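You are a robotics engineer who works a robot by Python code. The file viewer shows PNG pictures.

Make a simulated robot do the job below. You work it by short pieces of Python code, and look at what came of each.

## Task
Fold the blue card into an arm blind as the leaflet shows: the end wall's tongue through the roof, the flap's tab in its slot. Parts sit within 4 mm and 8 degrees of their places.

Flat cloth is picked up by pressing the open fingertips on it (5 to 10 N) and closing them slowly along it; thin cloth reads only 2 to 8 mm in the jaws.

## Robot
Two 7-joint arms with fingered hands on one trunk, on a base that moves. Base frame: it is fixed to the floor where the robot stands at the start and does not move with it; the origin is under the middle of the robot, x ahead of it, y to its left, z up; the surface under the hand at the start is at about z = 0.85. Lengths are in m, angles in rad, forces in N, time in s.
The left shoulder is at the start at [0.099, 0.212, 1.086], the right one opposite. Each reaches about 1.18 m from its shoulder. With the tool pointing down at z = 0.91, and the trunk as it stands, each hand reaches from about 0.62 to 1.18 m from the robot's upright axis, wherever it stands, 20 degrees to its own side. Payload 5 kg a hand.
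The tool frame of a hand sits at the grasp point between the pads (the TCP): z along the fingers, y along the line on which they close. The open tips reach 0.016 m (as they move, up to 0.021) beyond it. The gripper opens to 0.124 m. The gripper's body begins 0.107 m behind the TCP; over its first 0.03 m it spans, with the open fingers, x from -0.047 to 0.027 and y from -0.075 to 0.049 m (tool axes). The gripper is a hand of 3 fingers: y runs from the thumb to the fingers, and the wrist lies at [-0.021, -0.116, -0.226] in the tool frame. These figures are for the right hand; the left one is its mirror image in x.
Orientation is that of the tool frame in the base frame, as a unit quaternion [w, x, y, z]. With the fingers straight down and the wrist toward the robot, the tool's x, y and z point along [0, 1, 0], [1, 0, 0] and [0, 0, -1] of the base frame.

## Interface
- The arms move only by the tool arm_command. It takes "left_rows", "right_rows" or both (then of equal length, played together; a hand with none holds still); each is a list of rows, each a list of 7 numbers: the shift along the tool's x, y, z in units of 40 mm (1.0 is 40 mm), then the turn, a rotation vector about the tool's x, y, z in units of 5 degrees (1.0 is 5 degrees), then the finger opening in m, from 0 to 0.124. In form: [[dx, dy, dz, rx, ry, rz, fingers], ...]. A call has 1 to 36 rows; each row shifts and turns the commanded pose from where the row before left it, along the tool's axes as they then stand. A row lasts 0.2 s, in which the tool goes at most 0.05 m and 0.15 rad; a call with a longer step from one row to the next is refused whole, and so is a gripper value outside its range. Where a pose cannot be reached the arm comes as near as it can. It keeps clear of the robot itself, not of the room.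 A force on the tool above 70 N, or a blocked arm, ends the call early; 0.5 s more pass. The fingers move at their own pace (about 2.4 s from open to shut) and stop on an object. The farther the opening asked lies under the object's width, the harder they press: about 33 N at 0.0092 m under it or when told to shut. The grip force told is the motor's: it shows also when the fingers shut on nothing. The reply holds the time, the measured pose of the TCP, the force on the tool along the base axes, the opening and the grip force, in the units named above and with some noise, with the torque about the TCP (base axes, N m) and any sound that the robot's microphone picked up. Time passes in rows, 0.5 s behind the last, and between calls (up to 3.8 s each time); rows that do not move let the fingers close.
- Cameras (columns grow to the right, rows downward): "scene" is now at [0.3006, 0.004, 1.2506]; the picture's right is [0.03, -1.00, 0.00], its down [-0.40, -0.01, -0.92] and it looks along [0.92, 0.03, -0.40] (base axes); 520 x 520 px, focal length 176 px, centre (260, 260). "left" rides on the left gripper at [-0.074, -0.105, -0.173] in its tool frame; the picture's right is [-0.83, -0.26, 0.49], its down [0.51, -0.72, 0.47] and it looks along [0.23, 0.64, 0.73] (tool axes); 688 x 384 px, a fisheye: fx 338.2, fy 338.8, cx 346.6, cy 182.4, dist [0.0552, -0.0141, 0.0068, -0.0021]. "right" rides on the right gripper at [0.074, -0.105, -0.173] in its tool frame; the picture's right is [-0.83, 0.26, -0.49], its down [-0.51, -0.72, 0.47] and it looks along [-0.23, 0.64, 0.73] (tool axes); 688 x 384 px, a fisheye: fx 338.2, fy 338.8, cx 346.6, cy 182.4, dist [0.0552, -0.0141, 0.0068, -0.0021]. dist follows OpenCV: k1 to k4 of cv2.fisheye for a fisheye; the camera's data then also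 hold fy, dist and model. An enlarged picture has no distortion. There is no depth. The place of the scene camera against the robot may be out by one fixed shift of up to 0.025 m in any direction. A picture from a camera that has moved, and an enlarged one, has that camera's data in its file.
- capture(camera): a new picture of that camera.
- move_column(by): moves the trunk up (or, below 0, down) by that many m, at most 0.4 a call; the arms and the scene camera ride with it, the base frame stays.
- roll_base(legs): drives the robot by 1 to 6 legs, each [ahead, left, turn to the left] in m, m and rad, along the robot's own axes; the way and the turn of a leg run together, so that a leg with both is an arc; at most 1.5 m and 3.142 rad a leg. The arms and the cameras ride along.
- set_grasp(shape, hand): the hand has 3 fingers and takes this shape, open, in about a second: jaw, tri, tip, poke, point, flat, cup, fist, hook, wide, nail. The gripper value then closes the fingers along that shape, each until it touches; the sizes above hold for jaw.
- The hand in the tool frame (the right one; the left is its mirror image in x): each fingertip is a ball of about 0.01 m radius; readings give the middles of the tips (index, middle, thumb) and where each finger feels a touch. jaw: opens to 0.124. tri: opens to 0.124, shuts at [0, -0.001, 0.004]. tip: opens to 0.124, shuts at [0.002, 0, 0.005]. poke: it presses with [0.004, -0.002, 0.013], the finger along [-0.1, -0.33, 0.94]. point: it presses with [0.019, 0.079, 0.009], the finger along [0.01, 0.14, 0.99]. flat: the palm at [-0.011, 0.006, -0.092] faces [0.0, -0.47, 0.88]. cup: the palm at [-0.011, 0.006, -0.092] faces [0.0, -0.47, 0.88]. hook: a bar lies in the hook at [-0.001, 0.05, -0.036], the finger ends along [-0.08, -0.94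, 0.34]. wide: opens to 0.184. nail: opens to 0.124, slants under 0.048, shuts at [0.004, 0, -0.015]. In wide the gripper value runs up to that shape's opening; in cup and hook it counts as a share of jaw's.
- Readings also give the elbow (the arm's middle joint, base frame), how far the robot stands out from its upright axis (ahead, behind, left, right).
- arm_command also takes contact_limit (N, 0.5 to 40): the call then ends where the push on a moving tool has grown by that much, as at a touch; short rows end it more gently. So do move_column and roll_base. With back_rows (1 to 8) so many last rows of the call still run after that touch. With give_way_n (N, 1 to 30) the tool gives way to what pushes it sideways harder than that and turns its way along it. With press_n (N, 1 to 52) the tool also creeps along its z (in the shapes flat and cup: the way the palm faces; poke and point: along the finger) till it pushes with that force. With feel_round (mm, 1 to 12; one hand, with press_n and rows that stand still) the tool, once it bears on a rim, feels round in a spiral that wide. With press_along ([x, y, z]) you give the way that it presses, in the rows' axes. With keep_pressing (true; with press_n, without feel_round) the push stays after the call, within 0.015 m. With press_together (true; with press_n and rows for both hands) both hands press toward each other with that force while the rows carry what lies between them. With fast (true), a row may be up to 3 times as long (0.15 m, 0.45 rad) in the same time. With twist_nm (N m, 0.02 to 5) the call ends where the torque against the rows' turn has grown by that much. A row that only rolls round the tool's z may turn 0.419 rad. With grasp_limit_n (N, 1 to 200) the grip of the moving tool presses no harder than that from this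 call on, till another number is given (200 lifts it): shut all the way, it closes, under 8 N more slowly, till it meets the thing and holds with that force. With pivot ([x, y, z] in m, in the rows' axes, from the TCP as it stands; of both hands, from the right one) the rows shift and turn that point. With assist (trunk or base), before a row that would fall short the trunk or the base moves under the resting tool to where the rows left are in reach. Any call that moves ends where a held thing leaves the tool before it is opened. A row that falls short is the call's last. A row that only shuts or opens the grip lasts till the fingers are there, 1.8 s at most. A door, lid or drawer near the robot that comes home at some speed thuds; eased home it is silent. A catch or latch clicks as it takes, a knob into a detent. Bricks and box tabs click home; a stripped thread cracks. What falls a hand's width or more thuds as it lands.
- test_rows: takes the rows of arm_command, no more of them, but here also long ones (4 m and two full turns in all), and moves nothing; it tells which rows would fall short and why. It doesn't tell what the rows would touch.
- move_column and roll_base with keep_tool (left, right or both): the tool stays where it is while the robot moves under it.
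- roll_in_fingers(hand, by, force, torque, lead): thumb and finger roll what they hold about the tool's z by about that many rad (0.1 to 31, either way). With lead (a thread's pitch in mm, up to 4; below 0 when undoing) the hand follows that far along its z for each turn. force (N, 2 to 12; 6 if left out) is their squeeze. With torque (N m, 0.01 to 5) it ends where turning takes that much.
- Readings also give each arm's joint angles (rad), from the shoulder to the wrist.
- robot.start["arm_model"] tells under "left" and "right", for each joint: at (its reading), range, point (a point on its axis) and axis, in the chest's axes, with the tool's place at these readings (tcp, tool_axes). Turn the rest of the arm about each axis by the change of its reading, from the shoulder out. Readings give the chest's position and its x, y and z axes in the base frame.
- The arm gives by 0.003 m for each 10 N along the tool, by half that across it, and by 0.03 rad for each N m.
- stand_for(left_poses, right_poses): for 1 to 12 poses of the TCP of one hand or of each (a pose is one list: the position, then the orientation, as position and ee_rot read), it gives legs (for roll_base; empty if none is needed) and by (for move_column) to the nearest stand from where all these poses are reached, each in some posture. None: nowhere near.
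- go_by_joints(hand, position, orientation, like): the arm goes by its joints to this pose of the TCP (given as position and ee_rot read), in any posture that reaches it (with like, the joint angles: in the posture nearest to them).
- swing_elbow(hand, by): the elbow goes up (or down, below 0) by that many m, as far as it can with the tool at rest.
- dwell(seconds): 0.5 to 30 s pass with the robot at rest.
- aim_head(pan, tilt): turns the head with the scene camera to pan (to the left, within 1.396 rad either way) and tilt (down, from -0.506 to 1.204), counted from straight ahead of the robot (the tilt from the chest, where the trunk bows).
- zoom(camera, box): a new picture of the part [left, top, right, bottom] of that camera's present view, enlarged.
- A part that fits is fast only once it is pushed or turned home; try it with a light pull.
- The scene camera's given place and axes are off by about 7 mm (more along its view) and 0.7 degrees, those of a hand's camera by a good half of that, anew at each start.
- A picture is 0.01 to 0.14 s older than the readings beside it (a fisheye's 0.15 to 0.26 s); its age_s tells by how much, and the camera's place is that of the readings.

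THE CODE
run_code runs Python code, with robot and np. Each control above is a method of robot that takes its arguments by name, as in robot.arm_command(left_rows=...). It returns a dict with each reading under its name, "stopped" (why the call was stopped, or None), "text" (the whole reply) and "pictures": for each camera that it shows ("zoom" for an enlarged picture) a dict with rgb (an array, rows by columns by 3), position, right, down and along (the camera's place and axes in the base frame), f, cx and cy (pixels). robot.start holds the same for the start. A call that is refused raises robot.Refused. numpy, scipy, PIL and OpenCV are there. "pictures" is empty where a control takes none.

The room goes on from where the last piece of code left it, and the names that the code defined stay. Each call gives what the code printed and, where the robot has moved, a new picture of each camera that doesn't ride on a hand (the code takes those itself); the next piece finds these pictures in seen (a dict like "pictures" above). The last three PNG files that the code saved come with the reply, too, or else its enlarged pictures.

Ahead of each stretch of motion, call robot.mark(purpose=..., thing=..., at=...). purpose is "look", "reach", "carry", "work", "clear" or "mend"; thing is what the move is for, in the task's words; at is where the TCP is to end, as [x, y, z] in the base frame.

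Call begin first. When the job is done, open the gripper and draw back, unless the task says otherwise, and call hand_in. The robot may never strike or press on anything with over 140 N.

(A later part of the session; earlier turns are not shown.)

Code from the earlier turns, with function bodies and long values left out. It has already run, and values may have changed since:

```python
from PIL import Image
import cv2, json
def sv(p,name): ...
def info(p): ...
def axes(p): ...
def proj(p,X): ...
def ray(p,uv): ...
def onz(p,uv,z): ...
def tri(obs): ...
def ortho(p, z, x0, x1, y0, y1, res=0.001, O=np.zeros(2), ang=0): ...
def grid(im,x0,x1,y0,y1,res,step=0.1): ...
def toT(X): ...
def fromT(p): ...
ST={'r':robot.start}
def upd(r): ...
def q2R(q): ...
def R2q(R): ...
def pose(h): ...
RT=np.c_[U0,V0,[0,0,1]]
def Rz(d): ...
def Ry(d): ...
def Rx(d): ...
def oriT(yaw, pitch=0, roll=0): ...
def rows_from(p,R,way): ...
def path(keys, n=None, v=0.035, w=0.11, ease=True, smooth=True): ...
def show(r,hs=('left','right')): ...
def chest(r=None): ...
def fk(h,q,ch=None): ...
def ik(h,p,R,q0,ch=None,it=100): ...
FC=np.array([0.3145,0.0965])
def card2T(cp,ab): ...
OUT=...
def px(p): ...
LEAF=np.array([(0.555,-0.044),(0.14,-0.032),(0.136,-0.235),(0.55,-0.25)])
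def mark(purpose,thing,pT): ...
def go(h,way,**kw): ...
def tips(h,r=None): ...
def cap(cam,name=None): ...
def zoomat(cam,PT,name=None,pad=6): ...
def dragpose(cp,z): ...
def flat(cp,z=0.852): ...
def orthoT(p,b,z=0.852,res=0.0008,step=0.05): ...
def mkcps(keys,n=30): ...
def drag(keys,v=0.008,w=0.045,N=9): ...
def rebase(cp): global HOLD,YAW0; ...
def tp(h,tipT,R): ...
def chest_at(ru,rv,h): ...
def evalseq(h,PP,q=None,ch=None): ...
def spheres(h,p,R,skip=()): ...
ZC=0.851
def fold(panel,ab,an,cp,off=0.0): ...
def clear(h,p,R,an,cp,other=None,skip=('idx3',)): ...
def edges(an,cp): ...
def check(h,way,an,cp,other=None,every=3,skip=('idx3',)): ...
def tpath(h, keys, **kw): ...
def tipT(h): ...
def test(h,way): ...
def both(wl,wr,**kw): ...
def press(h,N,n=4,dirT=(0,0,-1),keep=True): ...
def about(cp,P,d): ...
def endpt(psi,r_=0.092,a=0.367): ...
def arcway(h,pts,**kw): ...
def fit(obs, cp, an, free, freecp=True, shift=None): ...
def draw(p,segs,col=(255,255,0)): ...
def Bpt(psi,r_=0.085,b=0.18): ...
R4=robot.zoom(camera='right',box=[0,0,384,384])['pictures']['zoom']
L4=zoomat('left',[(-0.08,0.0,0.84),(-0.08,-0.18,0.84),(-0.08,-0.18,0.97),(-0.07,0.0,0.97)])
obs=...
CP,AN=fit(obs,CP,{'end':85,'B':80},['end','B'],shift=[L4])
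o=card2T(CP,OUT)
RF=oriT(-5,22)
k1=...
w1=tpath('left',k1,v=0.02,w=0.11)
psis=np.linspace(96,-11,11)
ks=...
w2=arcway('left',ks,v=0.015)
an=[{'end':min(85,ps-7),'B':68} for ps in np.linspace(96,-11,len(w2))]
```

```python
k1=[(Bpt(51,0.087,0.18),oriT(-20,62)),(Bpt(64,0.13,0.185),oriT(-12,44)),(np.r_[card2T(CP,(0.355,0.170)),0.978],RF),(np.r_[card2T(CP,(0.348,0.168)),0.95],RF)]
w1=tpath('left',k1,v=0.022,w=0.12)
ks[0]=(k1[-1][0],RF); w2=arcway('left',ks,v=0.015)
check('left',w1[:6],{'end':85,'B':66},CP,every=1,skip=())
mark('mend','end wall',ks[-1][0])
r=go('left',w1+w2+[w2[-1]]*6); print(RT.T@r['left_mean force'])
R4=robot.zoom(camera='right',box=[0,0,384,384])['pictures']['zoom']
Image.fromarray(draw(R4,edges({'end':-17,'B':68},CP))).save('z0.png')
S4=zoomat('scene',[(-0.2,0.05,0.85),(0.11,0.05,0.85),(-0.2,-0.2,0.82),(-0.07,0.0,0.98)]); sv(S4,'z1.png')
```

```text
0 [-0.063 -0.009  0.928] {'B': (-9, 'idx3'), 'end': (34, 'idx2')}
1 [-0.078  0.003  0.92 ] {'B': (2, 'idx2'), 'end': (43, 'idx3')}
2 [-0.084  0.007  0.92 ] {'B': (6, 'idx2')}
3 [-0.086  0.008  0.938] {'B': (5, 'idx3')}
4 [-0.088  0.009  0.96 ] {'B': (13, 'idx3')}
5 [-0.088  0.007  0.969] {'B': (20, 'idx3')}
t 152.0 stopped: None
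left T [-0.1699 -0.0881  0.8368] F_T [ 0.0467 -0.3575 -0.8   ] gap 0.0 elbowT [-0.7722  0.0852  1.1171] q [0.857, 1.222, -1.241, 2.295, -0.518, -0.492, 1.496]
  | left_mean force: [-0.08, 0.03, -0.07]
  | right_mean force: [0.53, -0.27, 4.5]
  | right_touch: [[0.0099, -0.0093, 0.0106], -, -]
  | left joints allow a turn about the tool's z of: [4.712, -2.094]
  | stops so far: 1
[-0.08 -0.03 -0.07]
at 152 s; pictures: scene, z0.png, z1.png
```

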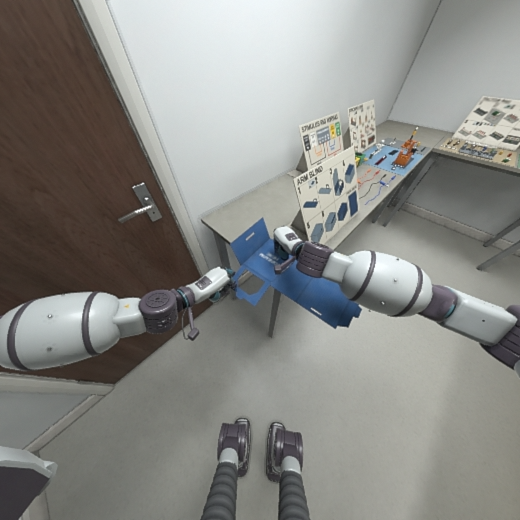

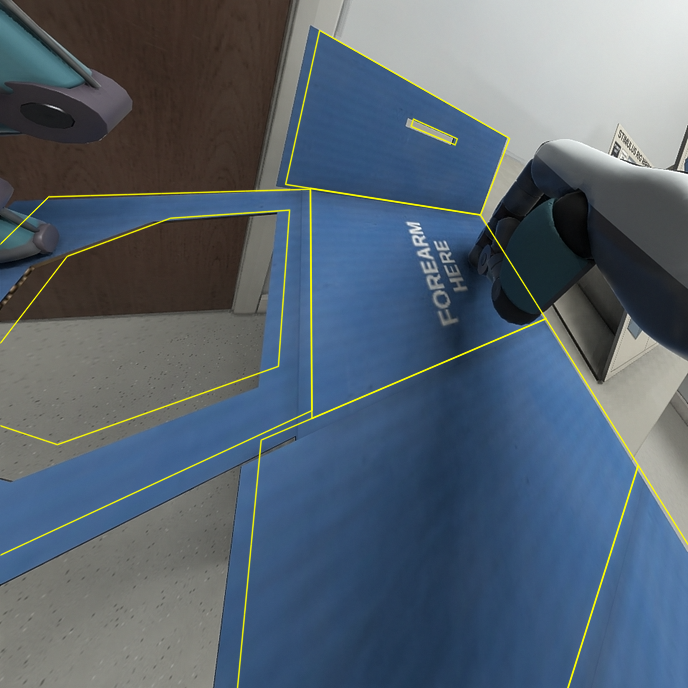

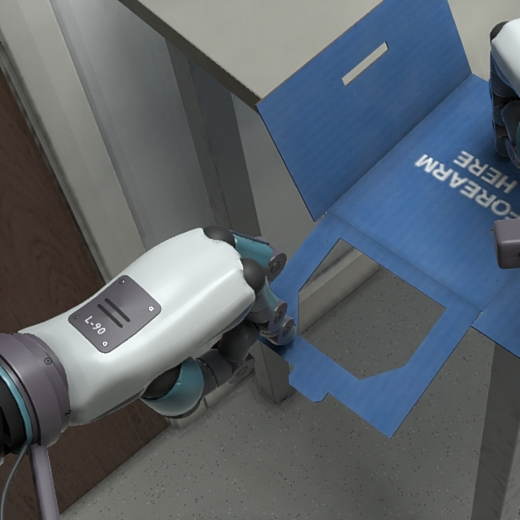

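```python
obs=[(R4,(242,463),'A',(0.245,0.193),0.001),(R4,(297,438),'end',(0.2475,0.179),0.001),(R4,(480,213),'B',(0.384,0),0.001),(R4,(276,185),'B',(0.384,0.193),0.0),(R4,(408,118),'B',(0.4605,0.1205),0.001),(R4,(453,138),'B',(0.4605,0.0715),0.001),(R4,(508,136),'B',(0.4865,0),0.001),(R4,(311,26),'B',(0.4865,0.193),0.001),(R4,(259,388),'end',(0.268,0.19),0.001),(R4,(278,212),'end',(0.362,0.19),0.001),(R4,(160,221),'end',(0.362,0.239),0.001),(R4,(62,256),'end',(0.3425,0.2625),0.001)]
CP,AN=fit(obs,CP,{'end':-15,'B':66},['end','B'])
def T2card(cp,t): return FC+Rz(-cp[2])[:2,:2]@(np.array(t[:2])-np.array(cp[:2]))
hold=T2card(CP,toT(tips('right'))[0]); print('holder',hold)
RB2=oriT(-55,45)
bB=0.062
k1=[(tipT('left')+[0.0,0.003,0.05],oriT(0,32)),((-0.11,0.02,0.965),oriT(-25,38)),(Bpt(52,0.098,0.12),oriT(-48,45)),(Bpt(53,0.088,bB),RB2)]
w1=tpath('left',k1,v=0.03,w=0.12)
check('left',w1,{'end':5,'B':66},CP,other=pose('right'),every=1,skip=())
psis=np.linspace(53,111,7)
w2=arcway('left',[(Bpt(ps,0.088,bB),RB2) for ps in psis],v=0.015)
an=[{'end':5,'B':ps+7.5} for ps in np.linspace(58,111,len(w2))]
print('arc'); check('left',w2,an,CP,other=pose('right'),every=1)
print(clear('right',*pose('right'),{'end':5,'B':120},CP))
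test('left',w1+w2)
```

```text
cp [ 0.0085 -0.1122 95.9737] {'end': -17.9, 'B': 66.7} shift [0. 0. 0.] res mm [0.9 3.4 3.6 0.7 0.7 1.  2.  0.6 3.1 1.1 1.7 4.6]
holder [0.3115 0.0558]
0 [-0.166 -0.093  0.848] {'end': (-7, 'idx3')}
1 [-0.166 -0.091  0.873] {'end': (6, 'idx3')}
2 [-0.165 -0.086  0.896] {'end': (29, 'idx3')}
4 [-0.147 -0.041  0.938] {'B': (40, 'idx3')}
5 [-0.133 -0.013  0.954] {'B': (21, 'idx3')}
6 [-0.118  0.011  0.963] {'B': (23, 'idx3')}
7 [-0.104  0.024  0.964] {'B': (30, 'idx3')}
8 [-0.084  0.025  0.954] {'B': (25, 'idx3'), 'handle': (21, 'wrist')}
9 [-0.06   0.02   0.941] {'B': (15, 'idx3'), 'handle': (-1, 'wrist'), 'wall': (39, 'wrist')}
10 [-0.035  0.015  0.93 ] {'B': (10, 'idx3'), 'handle': (-16, 'wrist'), 'wall': (24, 'wrist')}
11 [-0.008  0.014  0.925] {'B': (8, 'idx3'), 'handle': (-18, 'wrist'), 'wall': (13, 'wrist')}
12 [0.016 0.013 0.922] {'B': (6, 'idx3'), 'handle': (8, 'wrist'), 'wall': (7, 'wrist')}
13 [0.03  0.013 0.921] {'B': (5, 'idx2'), 'handle': (25, 'wrist'), 'wall': (3, 'wrist')}
arc
0 [0.031 0.008 0.925] {'B': (0, 'idx2'), 'handle': (27, 'wrist'), 'wall': (8, 'wrist')}
1 [ 0.032 -0.002  0.93 ] {'B': (3, 'idx2'), 'handle': (32, 'wrist'), 'wall': (18, 'wrist')}
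2 [ 0.033 -0.014  0.935] {'B': (4, 'idx2'), 'handle': (39, 'wrist'), 'wall': (31, 'wrist')}
3 [ 0.034 -0.027  0.938] {'B': (5, 'idx2'), 'wall': (44, 'wrist')}
4 [ 0.036 -0.041  0.939] {'B': (6, 'idx2'), 'other': (34, 'idx3')}
5 [ 0.037 -0.054  0.938] {'B': (7, 'idx2'), 'other': (20, 'idx3')}
6 [ 0.038 -0.065  0.935] {'B': (9, 'idx2'), 'other': (9, 'idx3')}
7 [ 0.039 -0.071  0.933] {'B': (16, 'idx2'), 'other': (4, 'idx3')}
{'floor': (21, 'th1'), 'B': (-3, 'idx1'), 'A': (26, 'th1'), 'table': (3, 'idx3')}
['every row is in reach', 'left fingertips at the last pose, as now bent (base frame): [[0.635, 0.065, 0.932], [0.657, 0.108, 0.971], [0.636, 0.107, 0.966]]']
at 152 s; pictures: scene
```

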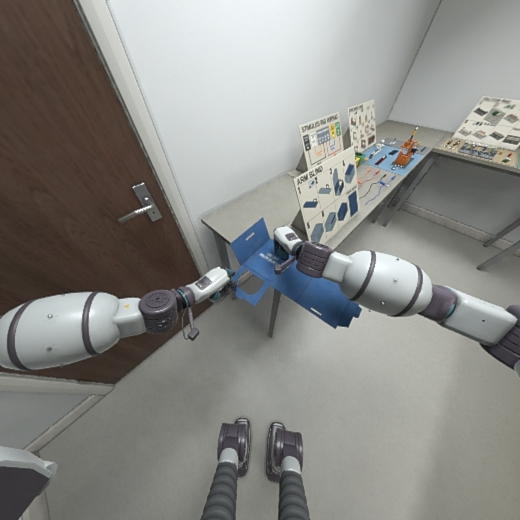

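```python
p,R=pose('right'); tip=tips('right')[0]; loc=R.T@(tip-p)
RH=oriT(62,36); tip2=tip+RT@np.array([0.0,-0.012,0])
pr_=tip2-RH@np.array([0.005,-0.003,0.002])
print(clear('right',pr_,RH,{'end':5,'B':120},CP))
for RB2 in [oriT(-30,45,0),oriT(-40,50,-35),oriT(-50,55,-55)]:
    k1=[(tipT('left')+[0.0,0.003,0.05],oriT(0,32)),((-0.11,0.015,0.968),oriT(-15,40,-10)),(Bpt(52,0.098,0.12),RB2),(Bpt(53,0.088,bB),RB2)]
    w1=tpath('left',k1,v=0.03,w=0.12)
    print('---');check('left',w1[7:],{'end':5,'B':66},CP,other=(pr_,RH),every=2,skip=())
    w2=arcway('left',[(Bpt(ps,0.088,bB),RB2) for ps in psis],v=0.015)
    print('arc'); check('left',w2,an,CP,other=(pr_,RH),every=3)
```

```text
{'floor': (7, 'th1'), 'B': (26, 'idx1'), 'A': (7, 'th1'), 'table': (5, 'idx3')}
---
0 [-0.103  0.019  0.967] {'B': (29, 'idx3')}
2 [-0.06   0.018  0.941] {'B': (15, 'idx3')}
4 [-0.008  0.014  0.925] {'B': (8, 'idx3'), 'handle': (38, 'wrist')}
6 [0.03  0.013 0.921] {'B': (3, 'idx2'), 'handle': (39, 'wrist')}
arc
0 [0.031 0.008 0.925] {'B': (-2, 'idx2'), 'handle': (44, 'wrist')}
3 [ 0.034 -0.027  0.938] {'B': (3, 'idx2')}
6 [ 0.038 -0.065  0.935] {'B': (7, 'idx2'), 'other': (38, 'idx3')}
7 [ 0.039 -0.071  0.933] {'B': (14, 'idx2'), 'other': (32, 'idx3')}
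---
0 [-0.107  0.017  0.968] {'B': (29, 'idx3')}
2 [-0.06   0.018  0.942] {'B': (16, 'idx3')}
4 [-0.006  0.014  0.924] {'B': (13, 'idx3')}
6 [0.03  0.013 0.921] {'B': (10, 'idx3')}
arc
0 [0.031 0.008 0.925] {'B': (5, 'idx2')}
3 [ 0.034 -0.027  0.938] {'B': (10, 'th2')}
6 [ 0.038 -0.065  0.935] {'B': (12, 'th2'), 'other': (39, 'idx3')}
7 [ 0.039 -0.071  0.933] {'B': (18, 'th1'), 'other': (33, 'idx3')}
---
0 [-0.106  0.018  0.968] {'B': (29, 'idx3')}
2 [-0.082  0.022  0.955] {'B': (25, 'idx3')}
4 [-0.051  0.017  0.936] {'B': (15, 'idx3')}
6 [-0.009  0.014  0.925] {'B': (13, 'idx3')}
8 [0.03  0.013 0.921] {'B': (10, 'idx3')}
arc
0 [0.031 0.008 0.925] {'B': (9, 'th2')}
3 [ 0.034 -0.027  0.938] {'B': (13, 'th2')}
6 [ 0.038 -0.065  0.935] {'B': (14, 'th1'), 'other': (39, 'idx3')}
7 [ 0.039 -0.071  0.933] {'B': (19, 'th1'), 'other': (33, 'idx3')}
at 152 s; pictures: none, as the robot has not moved
```

```python
p,R=pose('right'); tip=tips('right')[0]
RH=oriT(62,33); pr_=tip+RT@np.array([-0.002,-0.002,0])-RH@np.array([0.005,-0.003,0.002])
mark('mend','side wall with the slot',Bpt(111,0.088,bB))
r=go('right',path([(p,R,0),(pr_,RH,0)],n=4),press_n=4,press_along=[float(x) for x in R.T@[0,0,-1]],keep_pressing=True); print(r['right_fingertips'][0],toT(tips('right'))[0])
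RB2=oriT(-40,50,-35)
k1=[(tipT('left')+[0.0,0.003,0.05],oriT(0,32)),((-0.11,0.017,0.968),oriT(-15,40,-10)),(Bpt(51,0.098,0.12),RB2),(Bpt(52,0.088,bB),RB2)]
w1=tpath('left',k1,v=0.03,w=0.12); test('left',w1)
r=go('left',w1)
R4=robot.zoom(camera='right',box=[0,0,384,384])['pictures']['zoom']
Image.fromarray(draw(R4,edges({'end':0,'B':66},CP))).save('z0.png')
S4=zoomat('scene',[(-0.2,0.05,0.85),(0.11,0.05,0.85),(-0.2,-0.2,0.82),(-0.07,0.0,0.98)]); sv(S4,'z1.png')
cap('left','l.png')
```

```text
t 153.4 stopped: None
right T [ 0.0535 -0.1137  0.8636] F_T [-0.0658  0.0753  3.6   ] gap 0.0001 elbowT [ 0.0638 -0.7484  1.013 ] q [1.091, 0.773, -1.239, 2.07, -0.197, -0.836, 1.232]
  | left_touch: [[-0.0046, -0.0005, 0.0132], -, -]
  | right_touch: [[0.0094, -0.0073, 0.0104], -, -]
  | right joints allow a turn about the tool's z of: [2.443, -5.411]
  | stops so far: 1
[0.0063, -0.0072, -0.0003] [ 0.045  -0.1162  0.8599]
['every row is in reach', 'left fingertips at the last pose, as now bent (base frame): [[0.683, 0.134, 0.92], [0.687, 0.191, 0.947], [0.671, 0.176, 0.952]]']
t 156.7 stopped: None
left T [0.0279 0.0196 0.9192] F_T [ 0.0753  0.0658 -0.3   ] gap 0.0 elbowT [-0.6147  0.116   1.0943] q [1.264, 0.948, -1.253, 1.653, -0.138, 0.33, 1.691]
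  | right_touch: [[0.0091, -0.0071, 0.011], -, -]
  | left joints allow a turn about the tool's z of: [6.283, -3.84]
  | stops so far: 1
at 157 s; pictures: scene, z0.png, z1.png, l.png
```

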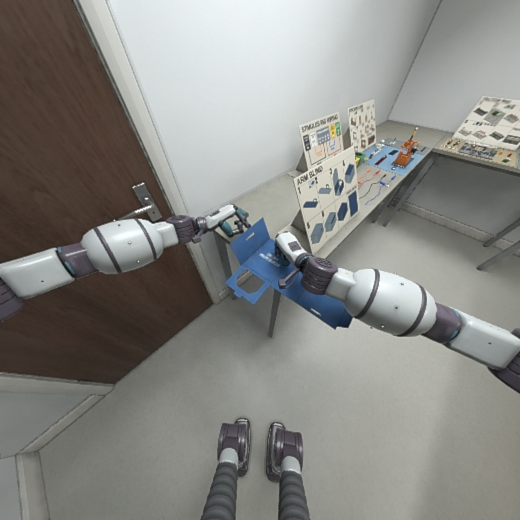

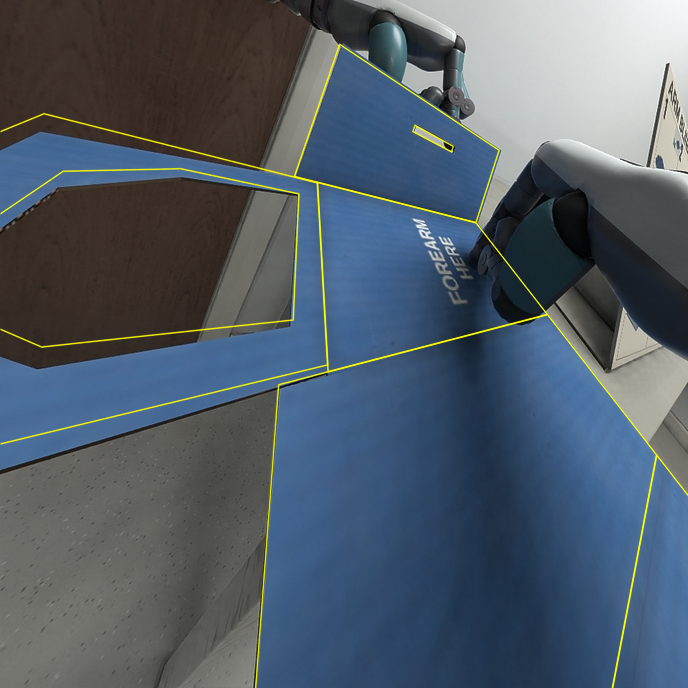

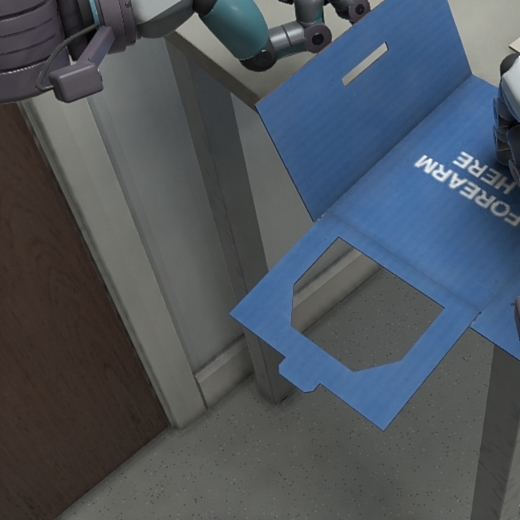

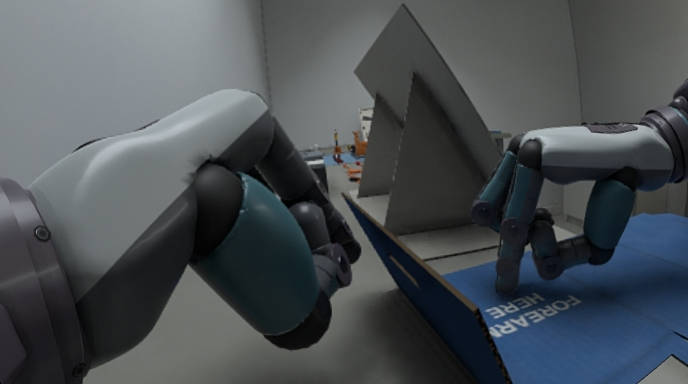

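```python
w2=tpath('left',[(Bpt(ps,0.088,bB),RB2) for ps in np.linspace(62,111,6)],v=0.015)
mark('work','side wall with the slot',Bpt(111,0.088,bB))
r=go('left',w2+[w2[-1]]*16); print(RT.T@r['left_mean force'],RT.T@r['right_mean force'])
L4=zoomat('left',[(-0.09,0.0,0.85),(-0.09,-0.12,0.85),(0.1,-0.12,0.97),(0.1,0.0,0.85),(-0.09,-0.1,0.96)]); Image.fromarray(draw(L4,edges({'end':-6,'B':118},CP)[:3])).save('z2.png')
w3=tpath('left',[(Bpt(ps,0.088,bB),RB2) for ps in np.linspace(100,68,4)],v=0.018)
r=go('left',w3+[w3[-1]]*2)
R4=robot.zoom(camera='right',box=[0,0,384,384])['pictures']['zoom']
Image.fromarray(draw(R4,edges({'end':-6,'B':90},CP))).save('z0.png')
L5=zoomat('left',[(-0.09,0.0,0.85),(-0.09,-0.12,0.85),(0.1,-0.12,0.97),(0.1,0.0,0.85),(-0.09,-0.04,0.96)]); Image.fromarray(draw(L5,edges({'end':-6,'B':90},CP)[:3])).save('z1.png')
```

```text
t 162.0 stopped: None
left T [ 0.036  -0.0655  0.9314] F_T [-0.6112  0.3956 -0.1   ] gap 0.0 elbowT [-0.6079  0.1136  1.0893] q [1.264, 0.927, -1.29, 1.826, -0.152, 0.129, 1.688]
  | left_mean force: [0.27, 0.47, 0.49]
  | left_touch: [[-0.009, 0.0024, 0.0135], -, -]
  | right_mean force: [-0.18, -0.7, 4.53]
  | right_touch: [[0.0094, -0.0058, 0.0107], -, -]
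  | left joints allow a turn about the tool's z of: [6.283, -2.793]
  | stops so far: 1
[-0.1059  0.5316  0.49  ] [ 0.325  -0.6456  4.53  ]
t 163.7 stopped: None
left T [ 0.0302 -0.0009  0.9328] F_T [-0.0467  0.3575 -0.7   ] gap 0.0 elbowT [-0.6144  0.1244  1.1099] q [1.307, 0.958, -1.3, 1.716, -0.126, 0.267, 1.707]
  | left_mean force: [0.1, 0.17, -0.02]
  | right_mean force: [0.05, -0.77, 4.53]
  | right_touch: [[0.009, -0.0063, 0.0112], -, -]
  | left joints allow a turn about the tool's z of: [6.283, -3.84]
  | stops so far: 1
at 164 s; pictures: scene, z2.png, z0.png, z1.png
```

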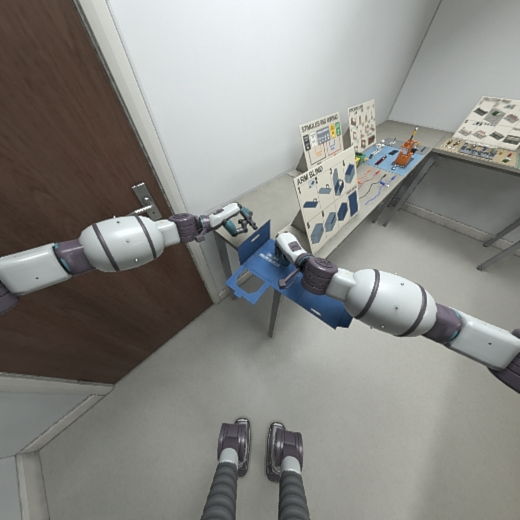

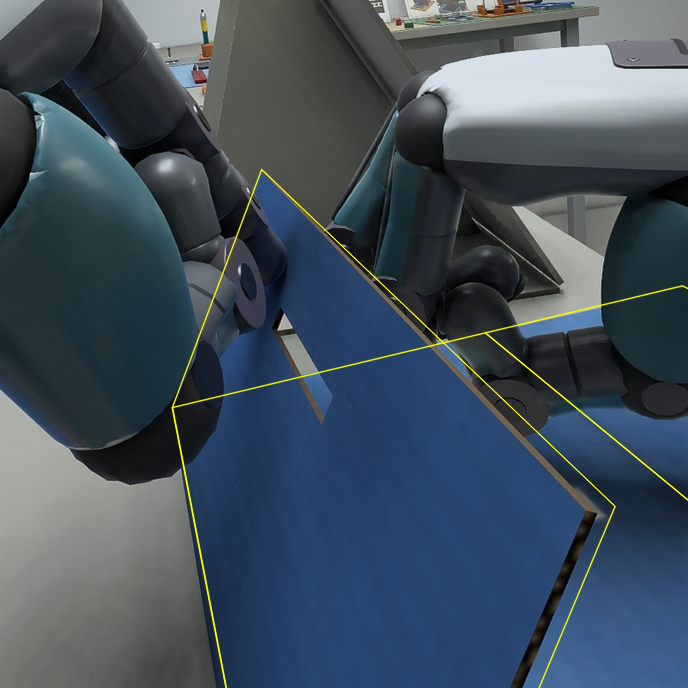

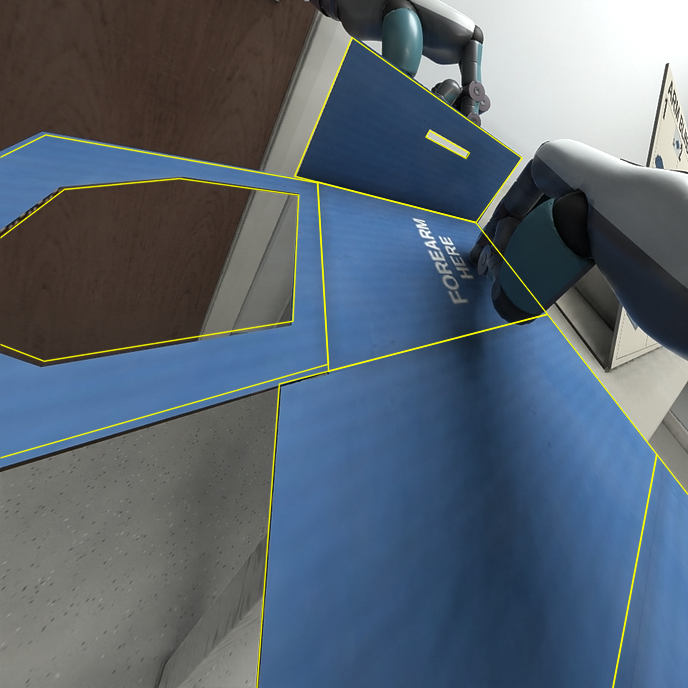

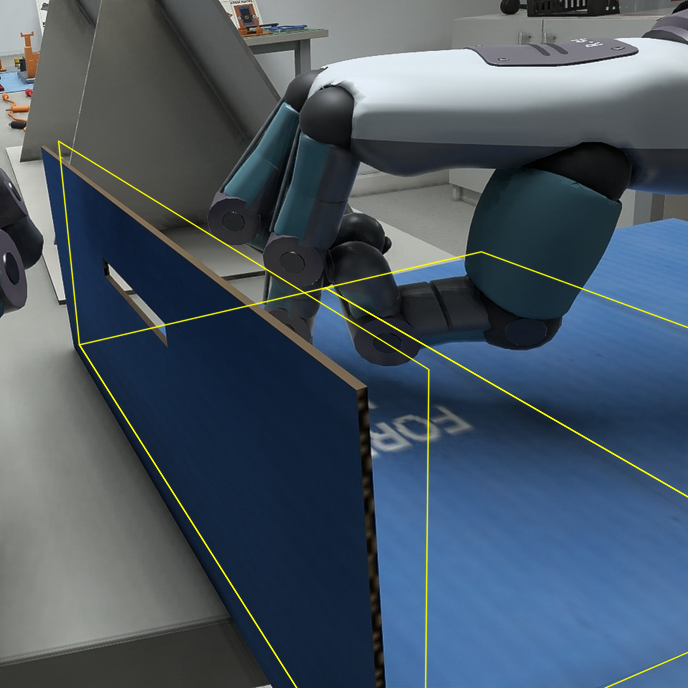

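```python
sv(R4,'z0.png')
L6=zoomat('left',[(-0.11,0.0,0.84),(-0.11,-0.12,0.84),(0.1,-0.12,0.97),(0.1,0.0,0.85),(-0.09,-0.04,0.96)],pad=25); sv(L6,'z1.png')
```

```text
at 164 s; pictures: z0.png, z1.png
```

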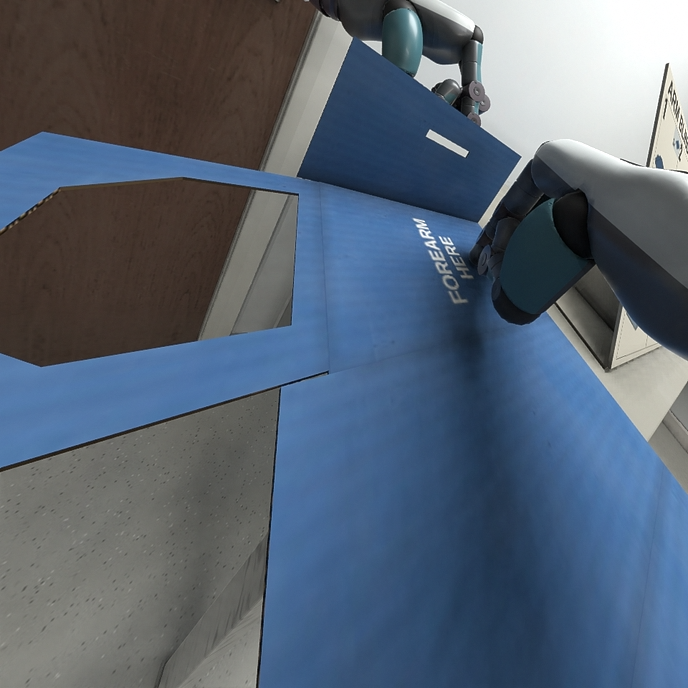

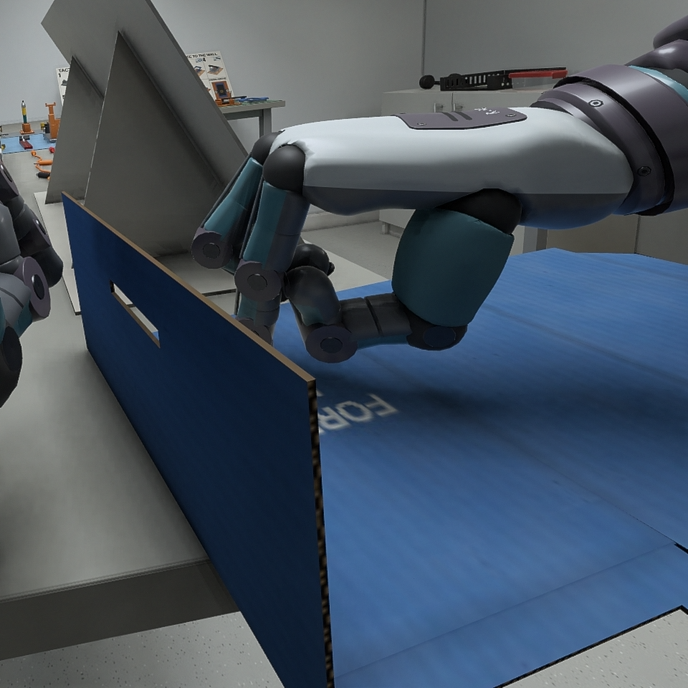

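```python
obs=[(R4,(281,388),'A',(0.245,0.193),0.001),(R4,(328,373),'end',(0.2475,0.179),0.001),(R4,(478,221),'B',(0.384,0),0.001),(R4,(297,177),'B',(0.384,0.193),0.001),(R4,(430,129),'B',(0.4605,0.1205),0.001),(R4,(469,152),'B',(0.4605,0.0715),0.001),(R4,(520,157),'B',(0.4865,0),0.001),(R4,(352,38),'B',(0.4865,0.193),0.001),(R4,(292,325),'end',(0.268,0.19),0.001),(R4,(299,195),'end',(0.362,0.19),0.001),(R4,(43,132),'end',(0.383,0.281),0.001),
(L6,(63,193),'B',(0.4865,0),-0.001),(L6,(307,382),'B',(0.4865,0.193),-0.001),(L6,(87,347),'B',(0.384,0),-0.001),(L6,(682,607),'end',(0.268,0.19),0.001),(L6,(676,545),'end',(0.2475,0.179),0.001),(L6,(112,280),'B',(0.4605,0.0715),-0.001),(L6,(160,349),'B',(0.454,0.1205),-0.001)]
CP,AN=fit(obs,CP,{'end':-6,'B':88},['end','B'],shift=[L6])
_=fit(obs[11:],CP,{'end':-6,'B':88},['B'])
```

```text
cp [ 0.009  -0.1143 95.6482] {'end': -5.6, 'B': 86.5} shift [ 0.0026  0.003  -0.0025] res mm [0.6 1.8 4.  1.1 1.1 0.4 0.7 0.2 0.8 0.3 0.6 1.4 1.6 1.7 1.3 0.8 1.  0.9]
cp [ 0.0063 -0.1083 94.8913] {'end': -6.0, 'B': 87.3} shift [0. 0. 0.] res mm [1.9 0.9 0.7 1.2 1.3 2.4 1.8]
at 164 s; pictures: none, as the robot has not moved
```

```python
for e in (0,30,60,90,105,118): print(e,clear('right',*pose('right'),{'end':e,'B':87},CP))
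RL=oriT(3,63); aE=0.347
k1=[((-0.04,0.012,0.93),oriT(-28,52,-25)),((-0.15,-0.005,0.875),oriT(-8,58,-8)),(endpt(-21,0.124,0.385),RL),(endpt(-22,0.1,aE),RL)]
w1=tpath('left',k1,v=0.03,w=0.12)
check('left',w1,{'end':-6,'B':87},CP,other=pose('right'),every=1,skip=())
psis=np.linspace(-22,109,13)
w2=arcway('left',[(endpt(ps,np.interp(ps,[-22,30],[0.1,0.093]),aE),oriT(3,np.interp(ps,[-22,109],[63,54]))) for ps in psis],v=0.015)
an=[{'end':ps+7.5,'B':87} for ps in np.linspace(-15,109,len(w2))]
print('arc',len(w1),len(w2)); check('left',w2,an,CP,other=pose('right'),every=2); test('left',w1+w2)
```

```text
0 {'floor': (9, 'th1'), 'A': (11, 'th1'), 'table': (3, 'idx3')}
30 {'floor': (9, 'th1'), 'A': (11, 'th1'), 'table': (3, 'idx3')}
60 {'floor': (9, 'th1'), 'A': (11, 'th1'), 'end': (37, 'cam'), 'table': (3, 'idx3')}
90 {'floor': (9, 'th1'), 'A': (11, 'th1'), 'table': (3, 'idx3')}
105 {'floor': (9, 'th1'), 'A': (11, 'th1'), 'end': (25, 'th1'), 'table': (3, 'idx3')}
118 {'floor': (9, 'th1'), 'A': (11, 'th1'), 'end': (5, 'th1'), 'table': (3, 'idx3')}
0 [ 0.02  -0.002  0.933] {'B': (27, 'idx3')}
1 [-0.003  0.005  0.932] {'B': (37, 'idx3')}
8 [-0.167 -0.022  0.854] {'end': (34, 'idx3')}
9 [-0.183 -0.04   0.83 ] {'end': (16, 'idx3')}
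10 [-0.194 -0.057  0.811] {'end': (18, 'idx3')}
11 [-0.193 -0.068  0.807] {'end': (19, 'idx3')}
12 [-0.179 -0.087  0.81 ] {'end': (7, 'idx2')}
13 [-0.169 -0.099  0.814] {'end': (-2, 'idx2')}
arc 14 16
0 [-0.17  -0.099  0.82 ] {'end': (-1, 'idx2')}
2 [-0.173 -0.1    0.847] {'end': (1, 'idx2')}
4 [-0.167 -0.099  0.876] {'end': (4, 'idx2')}
6 [-0.154 -0.098  0.902] {'end': (6, 'idx2')}
8 [-0.134 -0.096  0.924] {'end': (9, 'idx2')}
10 [-0.108 -0.093  0.938] {'B': (40, 'mid2'), 'end': (11, 'idx2')}
12 [-0.079 -0.09   0.944] {'B': (23, 'mid2'), 'end': (12, 'idx2')}
14 [-0.053 -0.088  0.941] {'B': (17, 'mid3'), 'end': (14, 'idx2')}
15 [-0.046 -0.087  0.939] {'B': (15, 'mid3'), 'end': (21, 'idx2')}
['every row is in reach', 'left fingertips at the last pose, as now bent (base frame): [[0.561, 0.11, 0.938], [0.531, 0.155, 0.97], [0.521, 0.135, 0.966]]']
at 164 s; pictures: scene
```

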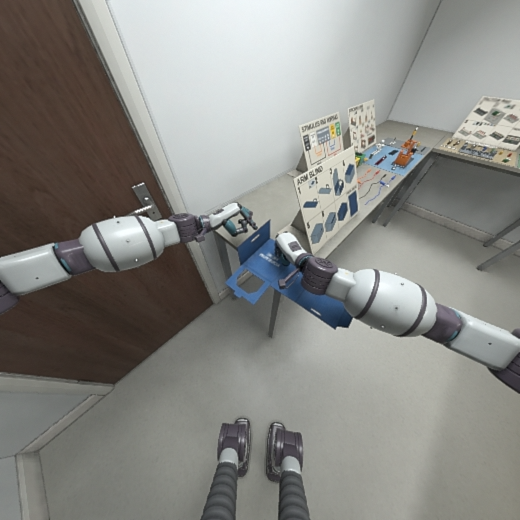

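```python
psis=np.linspace(-22,107.5,13)
w2=arcway('left',[(endpt(ps,np.interp(ps,[-22,30],[0.1,0.093]),aE),oriT(3,np.interp(ps,[-22,109],[63,54]))) for ps in psis],v=0.015)
mark('work','end wall',endpt(107.5,0.093,aE))
r=go('left',w1+w2)
r=robot.dwell(seconds=6); upd(r); print(RT.T@r['left_mean force'],r.get('left_touch'),RT.T@r['right_mean force'],r.get('right_touch'))
R5=robot.zoom(camera='right',box=[0,0,384,384])['pictures']['zoom']
Image.fromarray(draw(R5,edges({'end':115,'B':87},CP))).save('z1.png')
w3=tpath('left',[(endpt(ps,0.093,aE),oriT(3,54)) for ps in np.linspace(97,68,4)],v=0.018)
r=go('left',w3+[w3[-1]]*2)
R4=robot.zoom(camera='right',box=[0,0,384,384])['pictures']['zoom']; sv(R4,'z0.png')
S4=zoomat('scene',[(-0.13,0.02,0.85),(0.11,0.02,0.85),(-0.13,-0.22,0.85),(-0.07,0.0,0.98)]); sv(S4,'z2.png')
```

```text
t 170.1 stopped: None
left T [-0.0533 -0.0823  0.9405] F_T [-0.0571 -0.8466  1.7   ] gap 0.0 elbowT [-0.7411 -0.0763  0.9049] q [0.368, 0.691, -0.421, 2.206, 0.178, -0.223, 0.429]
  | left_touch: [[-0.0071, 0.0038, 0.015], -, -]
  | right_touch: [[0.0101, -0.0064, 0.0104], -, -]
  | left joints allow a turn about the tool's z of: [4.538, -0.873]
  | stops so far: 1
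[-0.2437 -0.0403  0.16  ] [[-0.009, 0.0042, 0.0152], None, None] [0.3717 0.1521 4.39  ] [[0.0091, -0.0065, 0.0115], None, None]
t 178.1 stopped: None
left T [-0.1148 -0.089   0.9394] F_T [-0.3108 -0.4043  0.2   ] gap 0.0 elbowT [-0.8066 -0.0919  0.9343] q [0.195, 0.761, -0.312, 2.297, 0.175, -0.176, 0.443]
  | left_mean force: [0.07, 0.07, -0.34]
  | right_mean force: [1.48, 0.34, 4.75]
  | right_touch: [[0.0105, -0.0073, 0.0106], -, -]
  | left joints allow a turn about the tool's z of: [4.538, -0.873]
  | stops so far: 1
at 178 s; pictures: scene, z1.png, z0.png, z2.png
```

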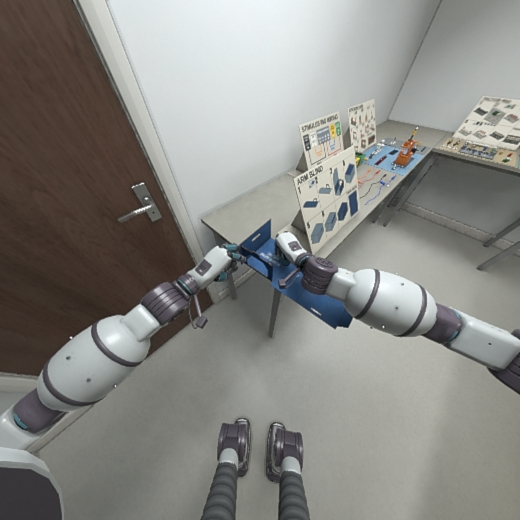

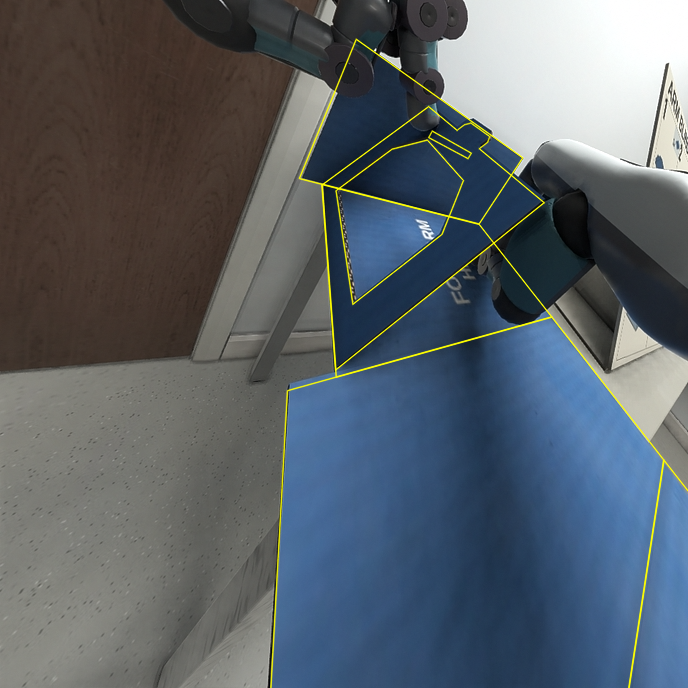

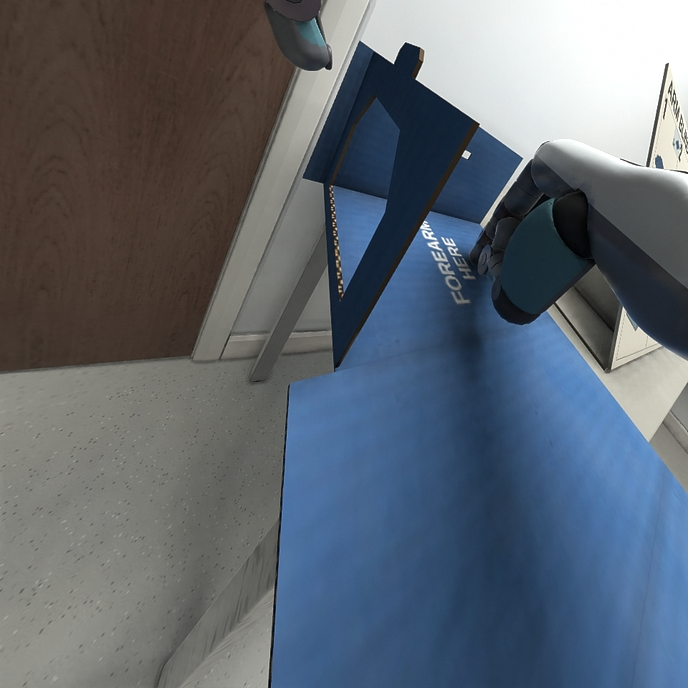

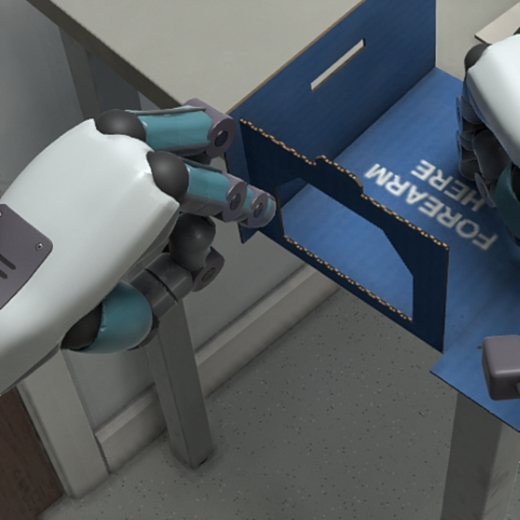

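```python
obs=[(R4,(289,385),'A',(0.245,0.193),0.001),(R4,(337,370),'end',(0.2475,0.179),0.0),(R4,(480,223),'B',(0.384,0),0.001),(R4,(304,178),'B',(0.384,0.193),0.001),(R4,(471,154),'B',(0.4605,0.0715),0.001),(R4,(523,159),'B',(0.4865,0),0.001),(R4,(361,41),'B',(0.4865,0.193),0.001),(R4,(476,123),'end',(0.2475,0.281),0),(R4,(413,79),'end',(0.301,0.281),0),(R4,(340,300),'end',(0.268,0.19),0),(R4,(376,97),'end',(0.3425,0.2625),-0.001)]
CP,AN=fit(obs,CP,{'end':88,'B':88},['end','B'])
Image.fromarray(draw(R4,edges(AN,CP))).save('z0.png')
def Apt(psi,r_,b): return np.r_[card2T(CP,(0.245-r_*np.cos(np.radians(psi)),b)),ZC+r_*np.sin(np.radians(psi))]
for o in [(-30,15,0),(-45,20,0),(-20,10,0),(-40,12,0)]:
  for ab in [(0.315,0.075),(0.31,0.06)]:
    hp=tp('left',(*card2T(CP,ab),0.8625),oriT(*o)); print(o,ab,clear('left',*hp,{**AN,'A':92,'roof':10},CP))
print(Apt(-10,0.14,0.18))
for o in [(20,72,0),(35,65,0),(45,60,0),(35,65,30),(50,70,30)]:
    print(o,clear('right',*tp('right',Apt(-11,0.14,0.18),oriT(*o)),{},CP,skip=()))
    evalseq('right',[(Apt(10,0.14,0.25).round(2),o),(Apt(-11,0.14,0.18).round(2),o),(Apt(45,0.14,0.17).round(2),o)])
```

```text
cp [ 0.0101 -0.1137 95.1884] {'end': 87.6, 'B': 86.7} shift [0. 0. 0.] res mm [0.7 1.6 1.9 1.2 1.3 1.1 1.3 0.5 0.5 1.  0.8]
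(-30, 15, 0) (0.315, 0.075) {'floor': (24, 'idx2'), 'B': (11, 'th1'), 'A': (42, 'idx1'), 'roof': (38, 'idx1'), 'end': (26, 'th1'), 'table': (2, 'idx3')}
(-30, 15, 0) (0.31, 0.06) {'floor': (24, 'idx2'), 'B': (16, 'th1'), 'A': (37, 'idx1'), 'roof': (33, 'idx1'), 'end': (33, 'flange'), 'table': (2, 'idx3')}
(-45, 20, 0) (0.315, 0.075) {'floor': (25, 'idx2'), 'B': (-10, 'th1'), 'end': (33, 'th1'), 'table': (3, 'idx3')}
(-45, 20, 0) (0.31, 0.06) {'floor': (25, 'idx2'), 'B': (-6, 'th1'), 'A': (41, 'idx1'), 'roof': (40, 'idx1'), 'end': (43, 'cam'), 'table': (3, 'idx3')}
(-20, 10, 0) (0.315, 0.075) {'floor': (24, 'idx2'), 'B': (25, 'th1'), 'A': (40, 'idx1'), 'roof': (33, 'palm'), 'end': (28, 'th1'), 'table': (2, 'idx3')}
(-20, 10, 0) (0.31, 0.06) {'floor': (24, 'idx2'), 'B': (28, 'flange'), 'A': (35, 'idx1'), 'roof': (28, 'palm'), 'end': (39, 'flange'), 'table': (2, 'idx3')}
(-40, 12, 0) (0.315, 0.075) {'floor': (24, 'idx2'), 'B': (5, 'th1'), 'A': (39, 'idx1'), 'roof': (34, 'idx1'), 'end': (38, 'th1'), 'table': (2, 'idx3')}
(-40, 12, 0) (0.31, 0.06) {'floor': (24, 'idx2'), 'B': (10, 'th1'), 'A': (34, 'idx1'), 'roof': (29, 'idx1'), 'table': (2, 'idx3')}
[-0.0543 -0.3278  0.8267]
(20, 72, 0) {'A': (26, 'idx2'), 'roof': (-3, 'idx2')}
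   right [-0.12 -0.33  0.88] (20, 72, 0) 0.0 [ 0.4   0.61 -1.32  2.17 -1.76 -1.67  1.53] el [-0.16 -0.84  0.87] wr [-0.35 -0.44  0.84] d 0.5 axis el/wr 0.46 0.17
   right [-0.05 -0.33  0.82] (20, 72, 0) 0.0 [ 0.45  0.66 -1.27  2.02 -1.66 -1.65  1.72] el [-0.13 -0.84  0.89] wr [-0.28 -0.44  0.78] d 0.55 axis el/wr 0.49 0.23
   right [-0.05 -0.29  0.95] (20, 72, 0) 0.0 [ 0.53  0.62 -1.22  2.27 -1.58 -1.59  1.42] el [-0.11 -0.81  0.88] wr [-0.28 -0.4   0.91] d 0.45 axis el/wr 0.48 0.25
(35, 65, 0) {'A': (29, 'idx2'), 'roof': (-7, 'mid2')}
   right [-0.12 -0.33  0.88] (35, 65, 0) 0.0 [ 0.38  0.77 -1.3   2.3  -1.62 -1.43  1.63] el [-0.12 -0.9   0.92] wr [-0.32 -0.5   0.87] d 0.44 axis el/wr 0.52 0.18
   right [-0.05 -0.33  0.82] (35, 65, 0) 0.0 [ 0.44  0.82 -1.25  2.14 -1.55 -1.4   1.83] el [-0.1  -0.9   0.94] wr [-0.25 -0.5   0.81] d 0.5 axis el/wr 0.55 0.25
   right [-0.05 -0.29  0.95] (35, 65, 0) 0.0 [ 0.52  0.79 -1.19  2.4  -1.38 -1.36  1.51] el [-0.08 -0.87  0.93] wr [-0.25 -0.46  0.94] d 0.4 axis el/wr 0.54 0.26
(45, 60, 0) {'A': (30, 'idx3'), 'roof': (-10, 'idx2')}
   right [-0.12 -0.33  0.88] (45, 60, 0) 0.0 [ 0.38  0.89 -1.27  2.37 -1.51 -1.26  1.68] el [-0.1  -0.93  0.96] wr [-0.28 -0.53  0.89] d 0.41 axis el/wr 0.57 0.21
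   right [-0.05 -0.33  0.82] (45, 60, 0) 0.0 [ 0.44  0.93 -1.23  2.2  -1.48 -1.2   1.89] el [-0.07 -0.93  0.98] wr [-0.21 -0.53  0.83] d 0.48 axis el/wr 0.58 0.28
   right [-0.05 -0.29  0.95] (45, 60, 0) 0.0 [ 0.53  0.92 -1.16  2.46 -1.23 -1.19  1.57] el [-0.05 -0.9   0.97] wr [-0.21 -0.49  0.96] d 0.38 axis el/wr 0.58 0.28
(35, 65, 30) {'A': (33, 'idx3'), 'roof': (-9, 'idx2')}
   right [-0.12 -0.33  0.88] (35, 65, 30) 0.0 [ 0.27  0.59 -1.18  2.25 -1.62 -1.61  1.95] el [-0.2  -0.86  0.87] wr [-0.35 -0.45  0.87] d 0.46 axis el/wr 0.45 0.16
   right [-0.05 -0.33  0.82] (35, 65, 30) 0.0 [ 0.33  0.65 -1.12  2.11 -1.51 -1.56  2.13] el [-0.17 -0.87  0.89] wr [-0.28 -0.45  0.81] d 0.52 axis el/wr 0.48 0.23
   right [-0.05 -0.29  0.95] (35, 65, 30) 0.0 [ 0.41  0.58 -1.08  2.35 -1.43 -1.55  1.8 ] el [-0.16 -0.83  0.87] wr [-0.28 -0.41  0.94] d 0.42 axis el/wr 0.45 0.24
(50, 70, 30) {'A': (32, 'idx3'), 'roof': (-10, 'mid2'), 'flap': (32, 'mid1')}
   right [-0.12 -0.33  0.88] (50, 70, 30) 0.0 [ 0.23  0.74 -1.13  2.25 -1.68 -1.36  2.18] el [-0.17 -0.92  0.91] wr [-0.31 -0.5   0.85] d 0.46 axis el/wr 0.51 0.19
   right [-0.05 -0.33  0.82] (50, 70, 30) 0.0 [ 0.29  0.77 -1.08  2.09 -1.62 -1.33  2.36] el [-0.14 -0.91  0.92] wr [-0.24 -0.5   0.79] d 0.52 axis el/wr 0.52 0.25
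   right [-0.05 -0.29  0.95] (50, 70, 30) 0.0 [ 0.35  0.75 -1.02  2.36 -1.45 -1.28  2.04] el [-0.13 -0.89  0.91] wr [-0.24 -0.46  0.92] d 0.42 axis el/wr 0.52 0.26
at 178 s; pictures: z0.png
```

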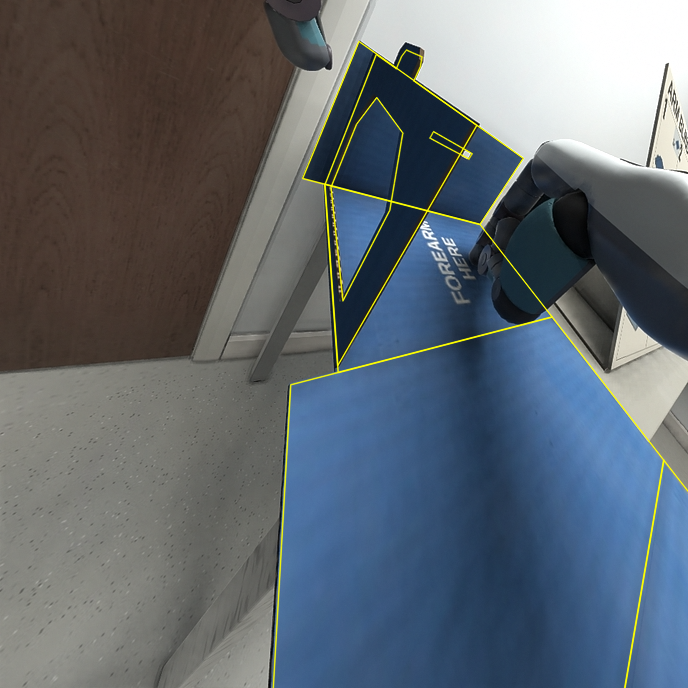

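```python
RLH=oriT(-22,14); HL=np.r_[card2T(CP,(0.315,0.068)),0.868]
RS=oriT(92,72); bA=0.097
kr=[(tipT('right')+[-0.003,-0.012,0.03],oriT(64,33)),((0.035,-0.27,0.925),oriT(76,40)),((0.042,-0.45,0.915),oriT(88,56)),(Apt(0,0.318,bA)+[0,0,0.012],oriT(91,68)),(Apt(-6.5,0.308,bA),RS)]
wr=tpath('right',kr,v=0.035,w=0.11)
kl=[(endpt(70,0.135,0.345),oriT(-3,44)),((-0.06,-0.10,1.005),oriT(-14,24)),(HL+[-0.01,0,0.10],RLH),(HL,RLH)]
wl=tpath('left',kl,n=len(wr)+2); print(len(wr),len(wl))
for i in range(len(wl)):
    o=wr[min(i,len(wr)-1)][:2]
    print(i,'L',clear('left',*wl[i][:2],AN,CP,other=o,skip=()),'R',clear('right',*o,AN,CP,skip=()))
test('left',wl);test('right',wr)
q=ST['r']['right_joint angles']
for pp,RR,_ in wr: q,e,pts=ik('right',pp,RR,q)
print(q,e,toT(pts[3]),toT(pts[5]))
```

```text
16 18
0 L {'B': (37, 'idx3'), 'end': (21, 'idx3')} R {'floor': (18, 'idx3'), 'A': (26, 'th1'), 'table': (19, 'idx3')}
1 L {'B': (41, 'idx3'), 'end': (27, 'idx3')} R {'floor': (36, 'idx3'), 'A': (43, 'th1'), 'table': (37, 'idx3')}
2 L {'end': (35, 'idx3')} R {}
3 L {'end': (38, 'idx3')} R {}
4 L {'end': (36, 'idx3')} R {}
5 L {'end': (34, 'idx3')} R {}
6 L {'end': (33, 'idx3')} R {}
7 L {'end': (35, 'idx3')} R {}
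8 L {'end': (41, 'idx3')} R {}
9 L {} R {'tab': (44, 'th1')}
10 L {} R {}
11 L {} R {}
12 L {} R {'flap': (40, 'idx3'), 'tab': (34, 'idx3')}
13 L {'B': (40, 'th1')} R {'flap': (32, 'idx3'), 'tab': (19, 'idx3')}
14 L {'B': (29, 'th1'), 'end': (40, 'th1')} R {'flap': (29, 'idx3'), 'tab': (17, 'idx3')}
15 L {'floor': (44, 'idx3'), 'B': (24, 'th1'), 'end': (36, 'th1')} R {'flap': (32, 'idx3'), 'tab': (23, 'idx3')}
16 L {'floor': (20, 'idx3'), 'B': (22, 'th1'), 'end': (33, 'th1'), 'table': (21, 'idx3')} R {'flap': (32, 'idx3'), 'tab': (23, 'idx3')}
17 L {'floor': (7, 'idx3'), 'B': (21, 'th1'), 'end': (30, 'th1'), 'table': (8, 'idx3')} R {'flap': (32, 'idx3'), 'tab': (23, 'idx3')}
['every row is in reach', 'left fingertips at the last pose, as now bent (base frame): [[0.607, 0.036, 0.867], [0.615, 0.062, 0.924], [0.596, 0.051, 0.918]]']
['every row is in reach', 'right fingertips at the last pose, as now bent (base frame): [[0.359, -0.257, 0.808], [0.341, -0.31, 0.829], [0.328, -0.292, 0.827]]']
[-0.0484  0.4002  0.3236  1.7315 -0.6625  1.2566  1.2755] 1.1026402012370854e-06 [-0.3203 -0.9062  0.878 ] [ 0.0779 -0.7411  0.7757]
at 178 s; pictures: scene
```

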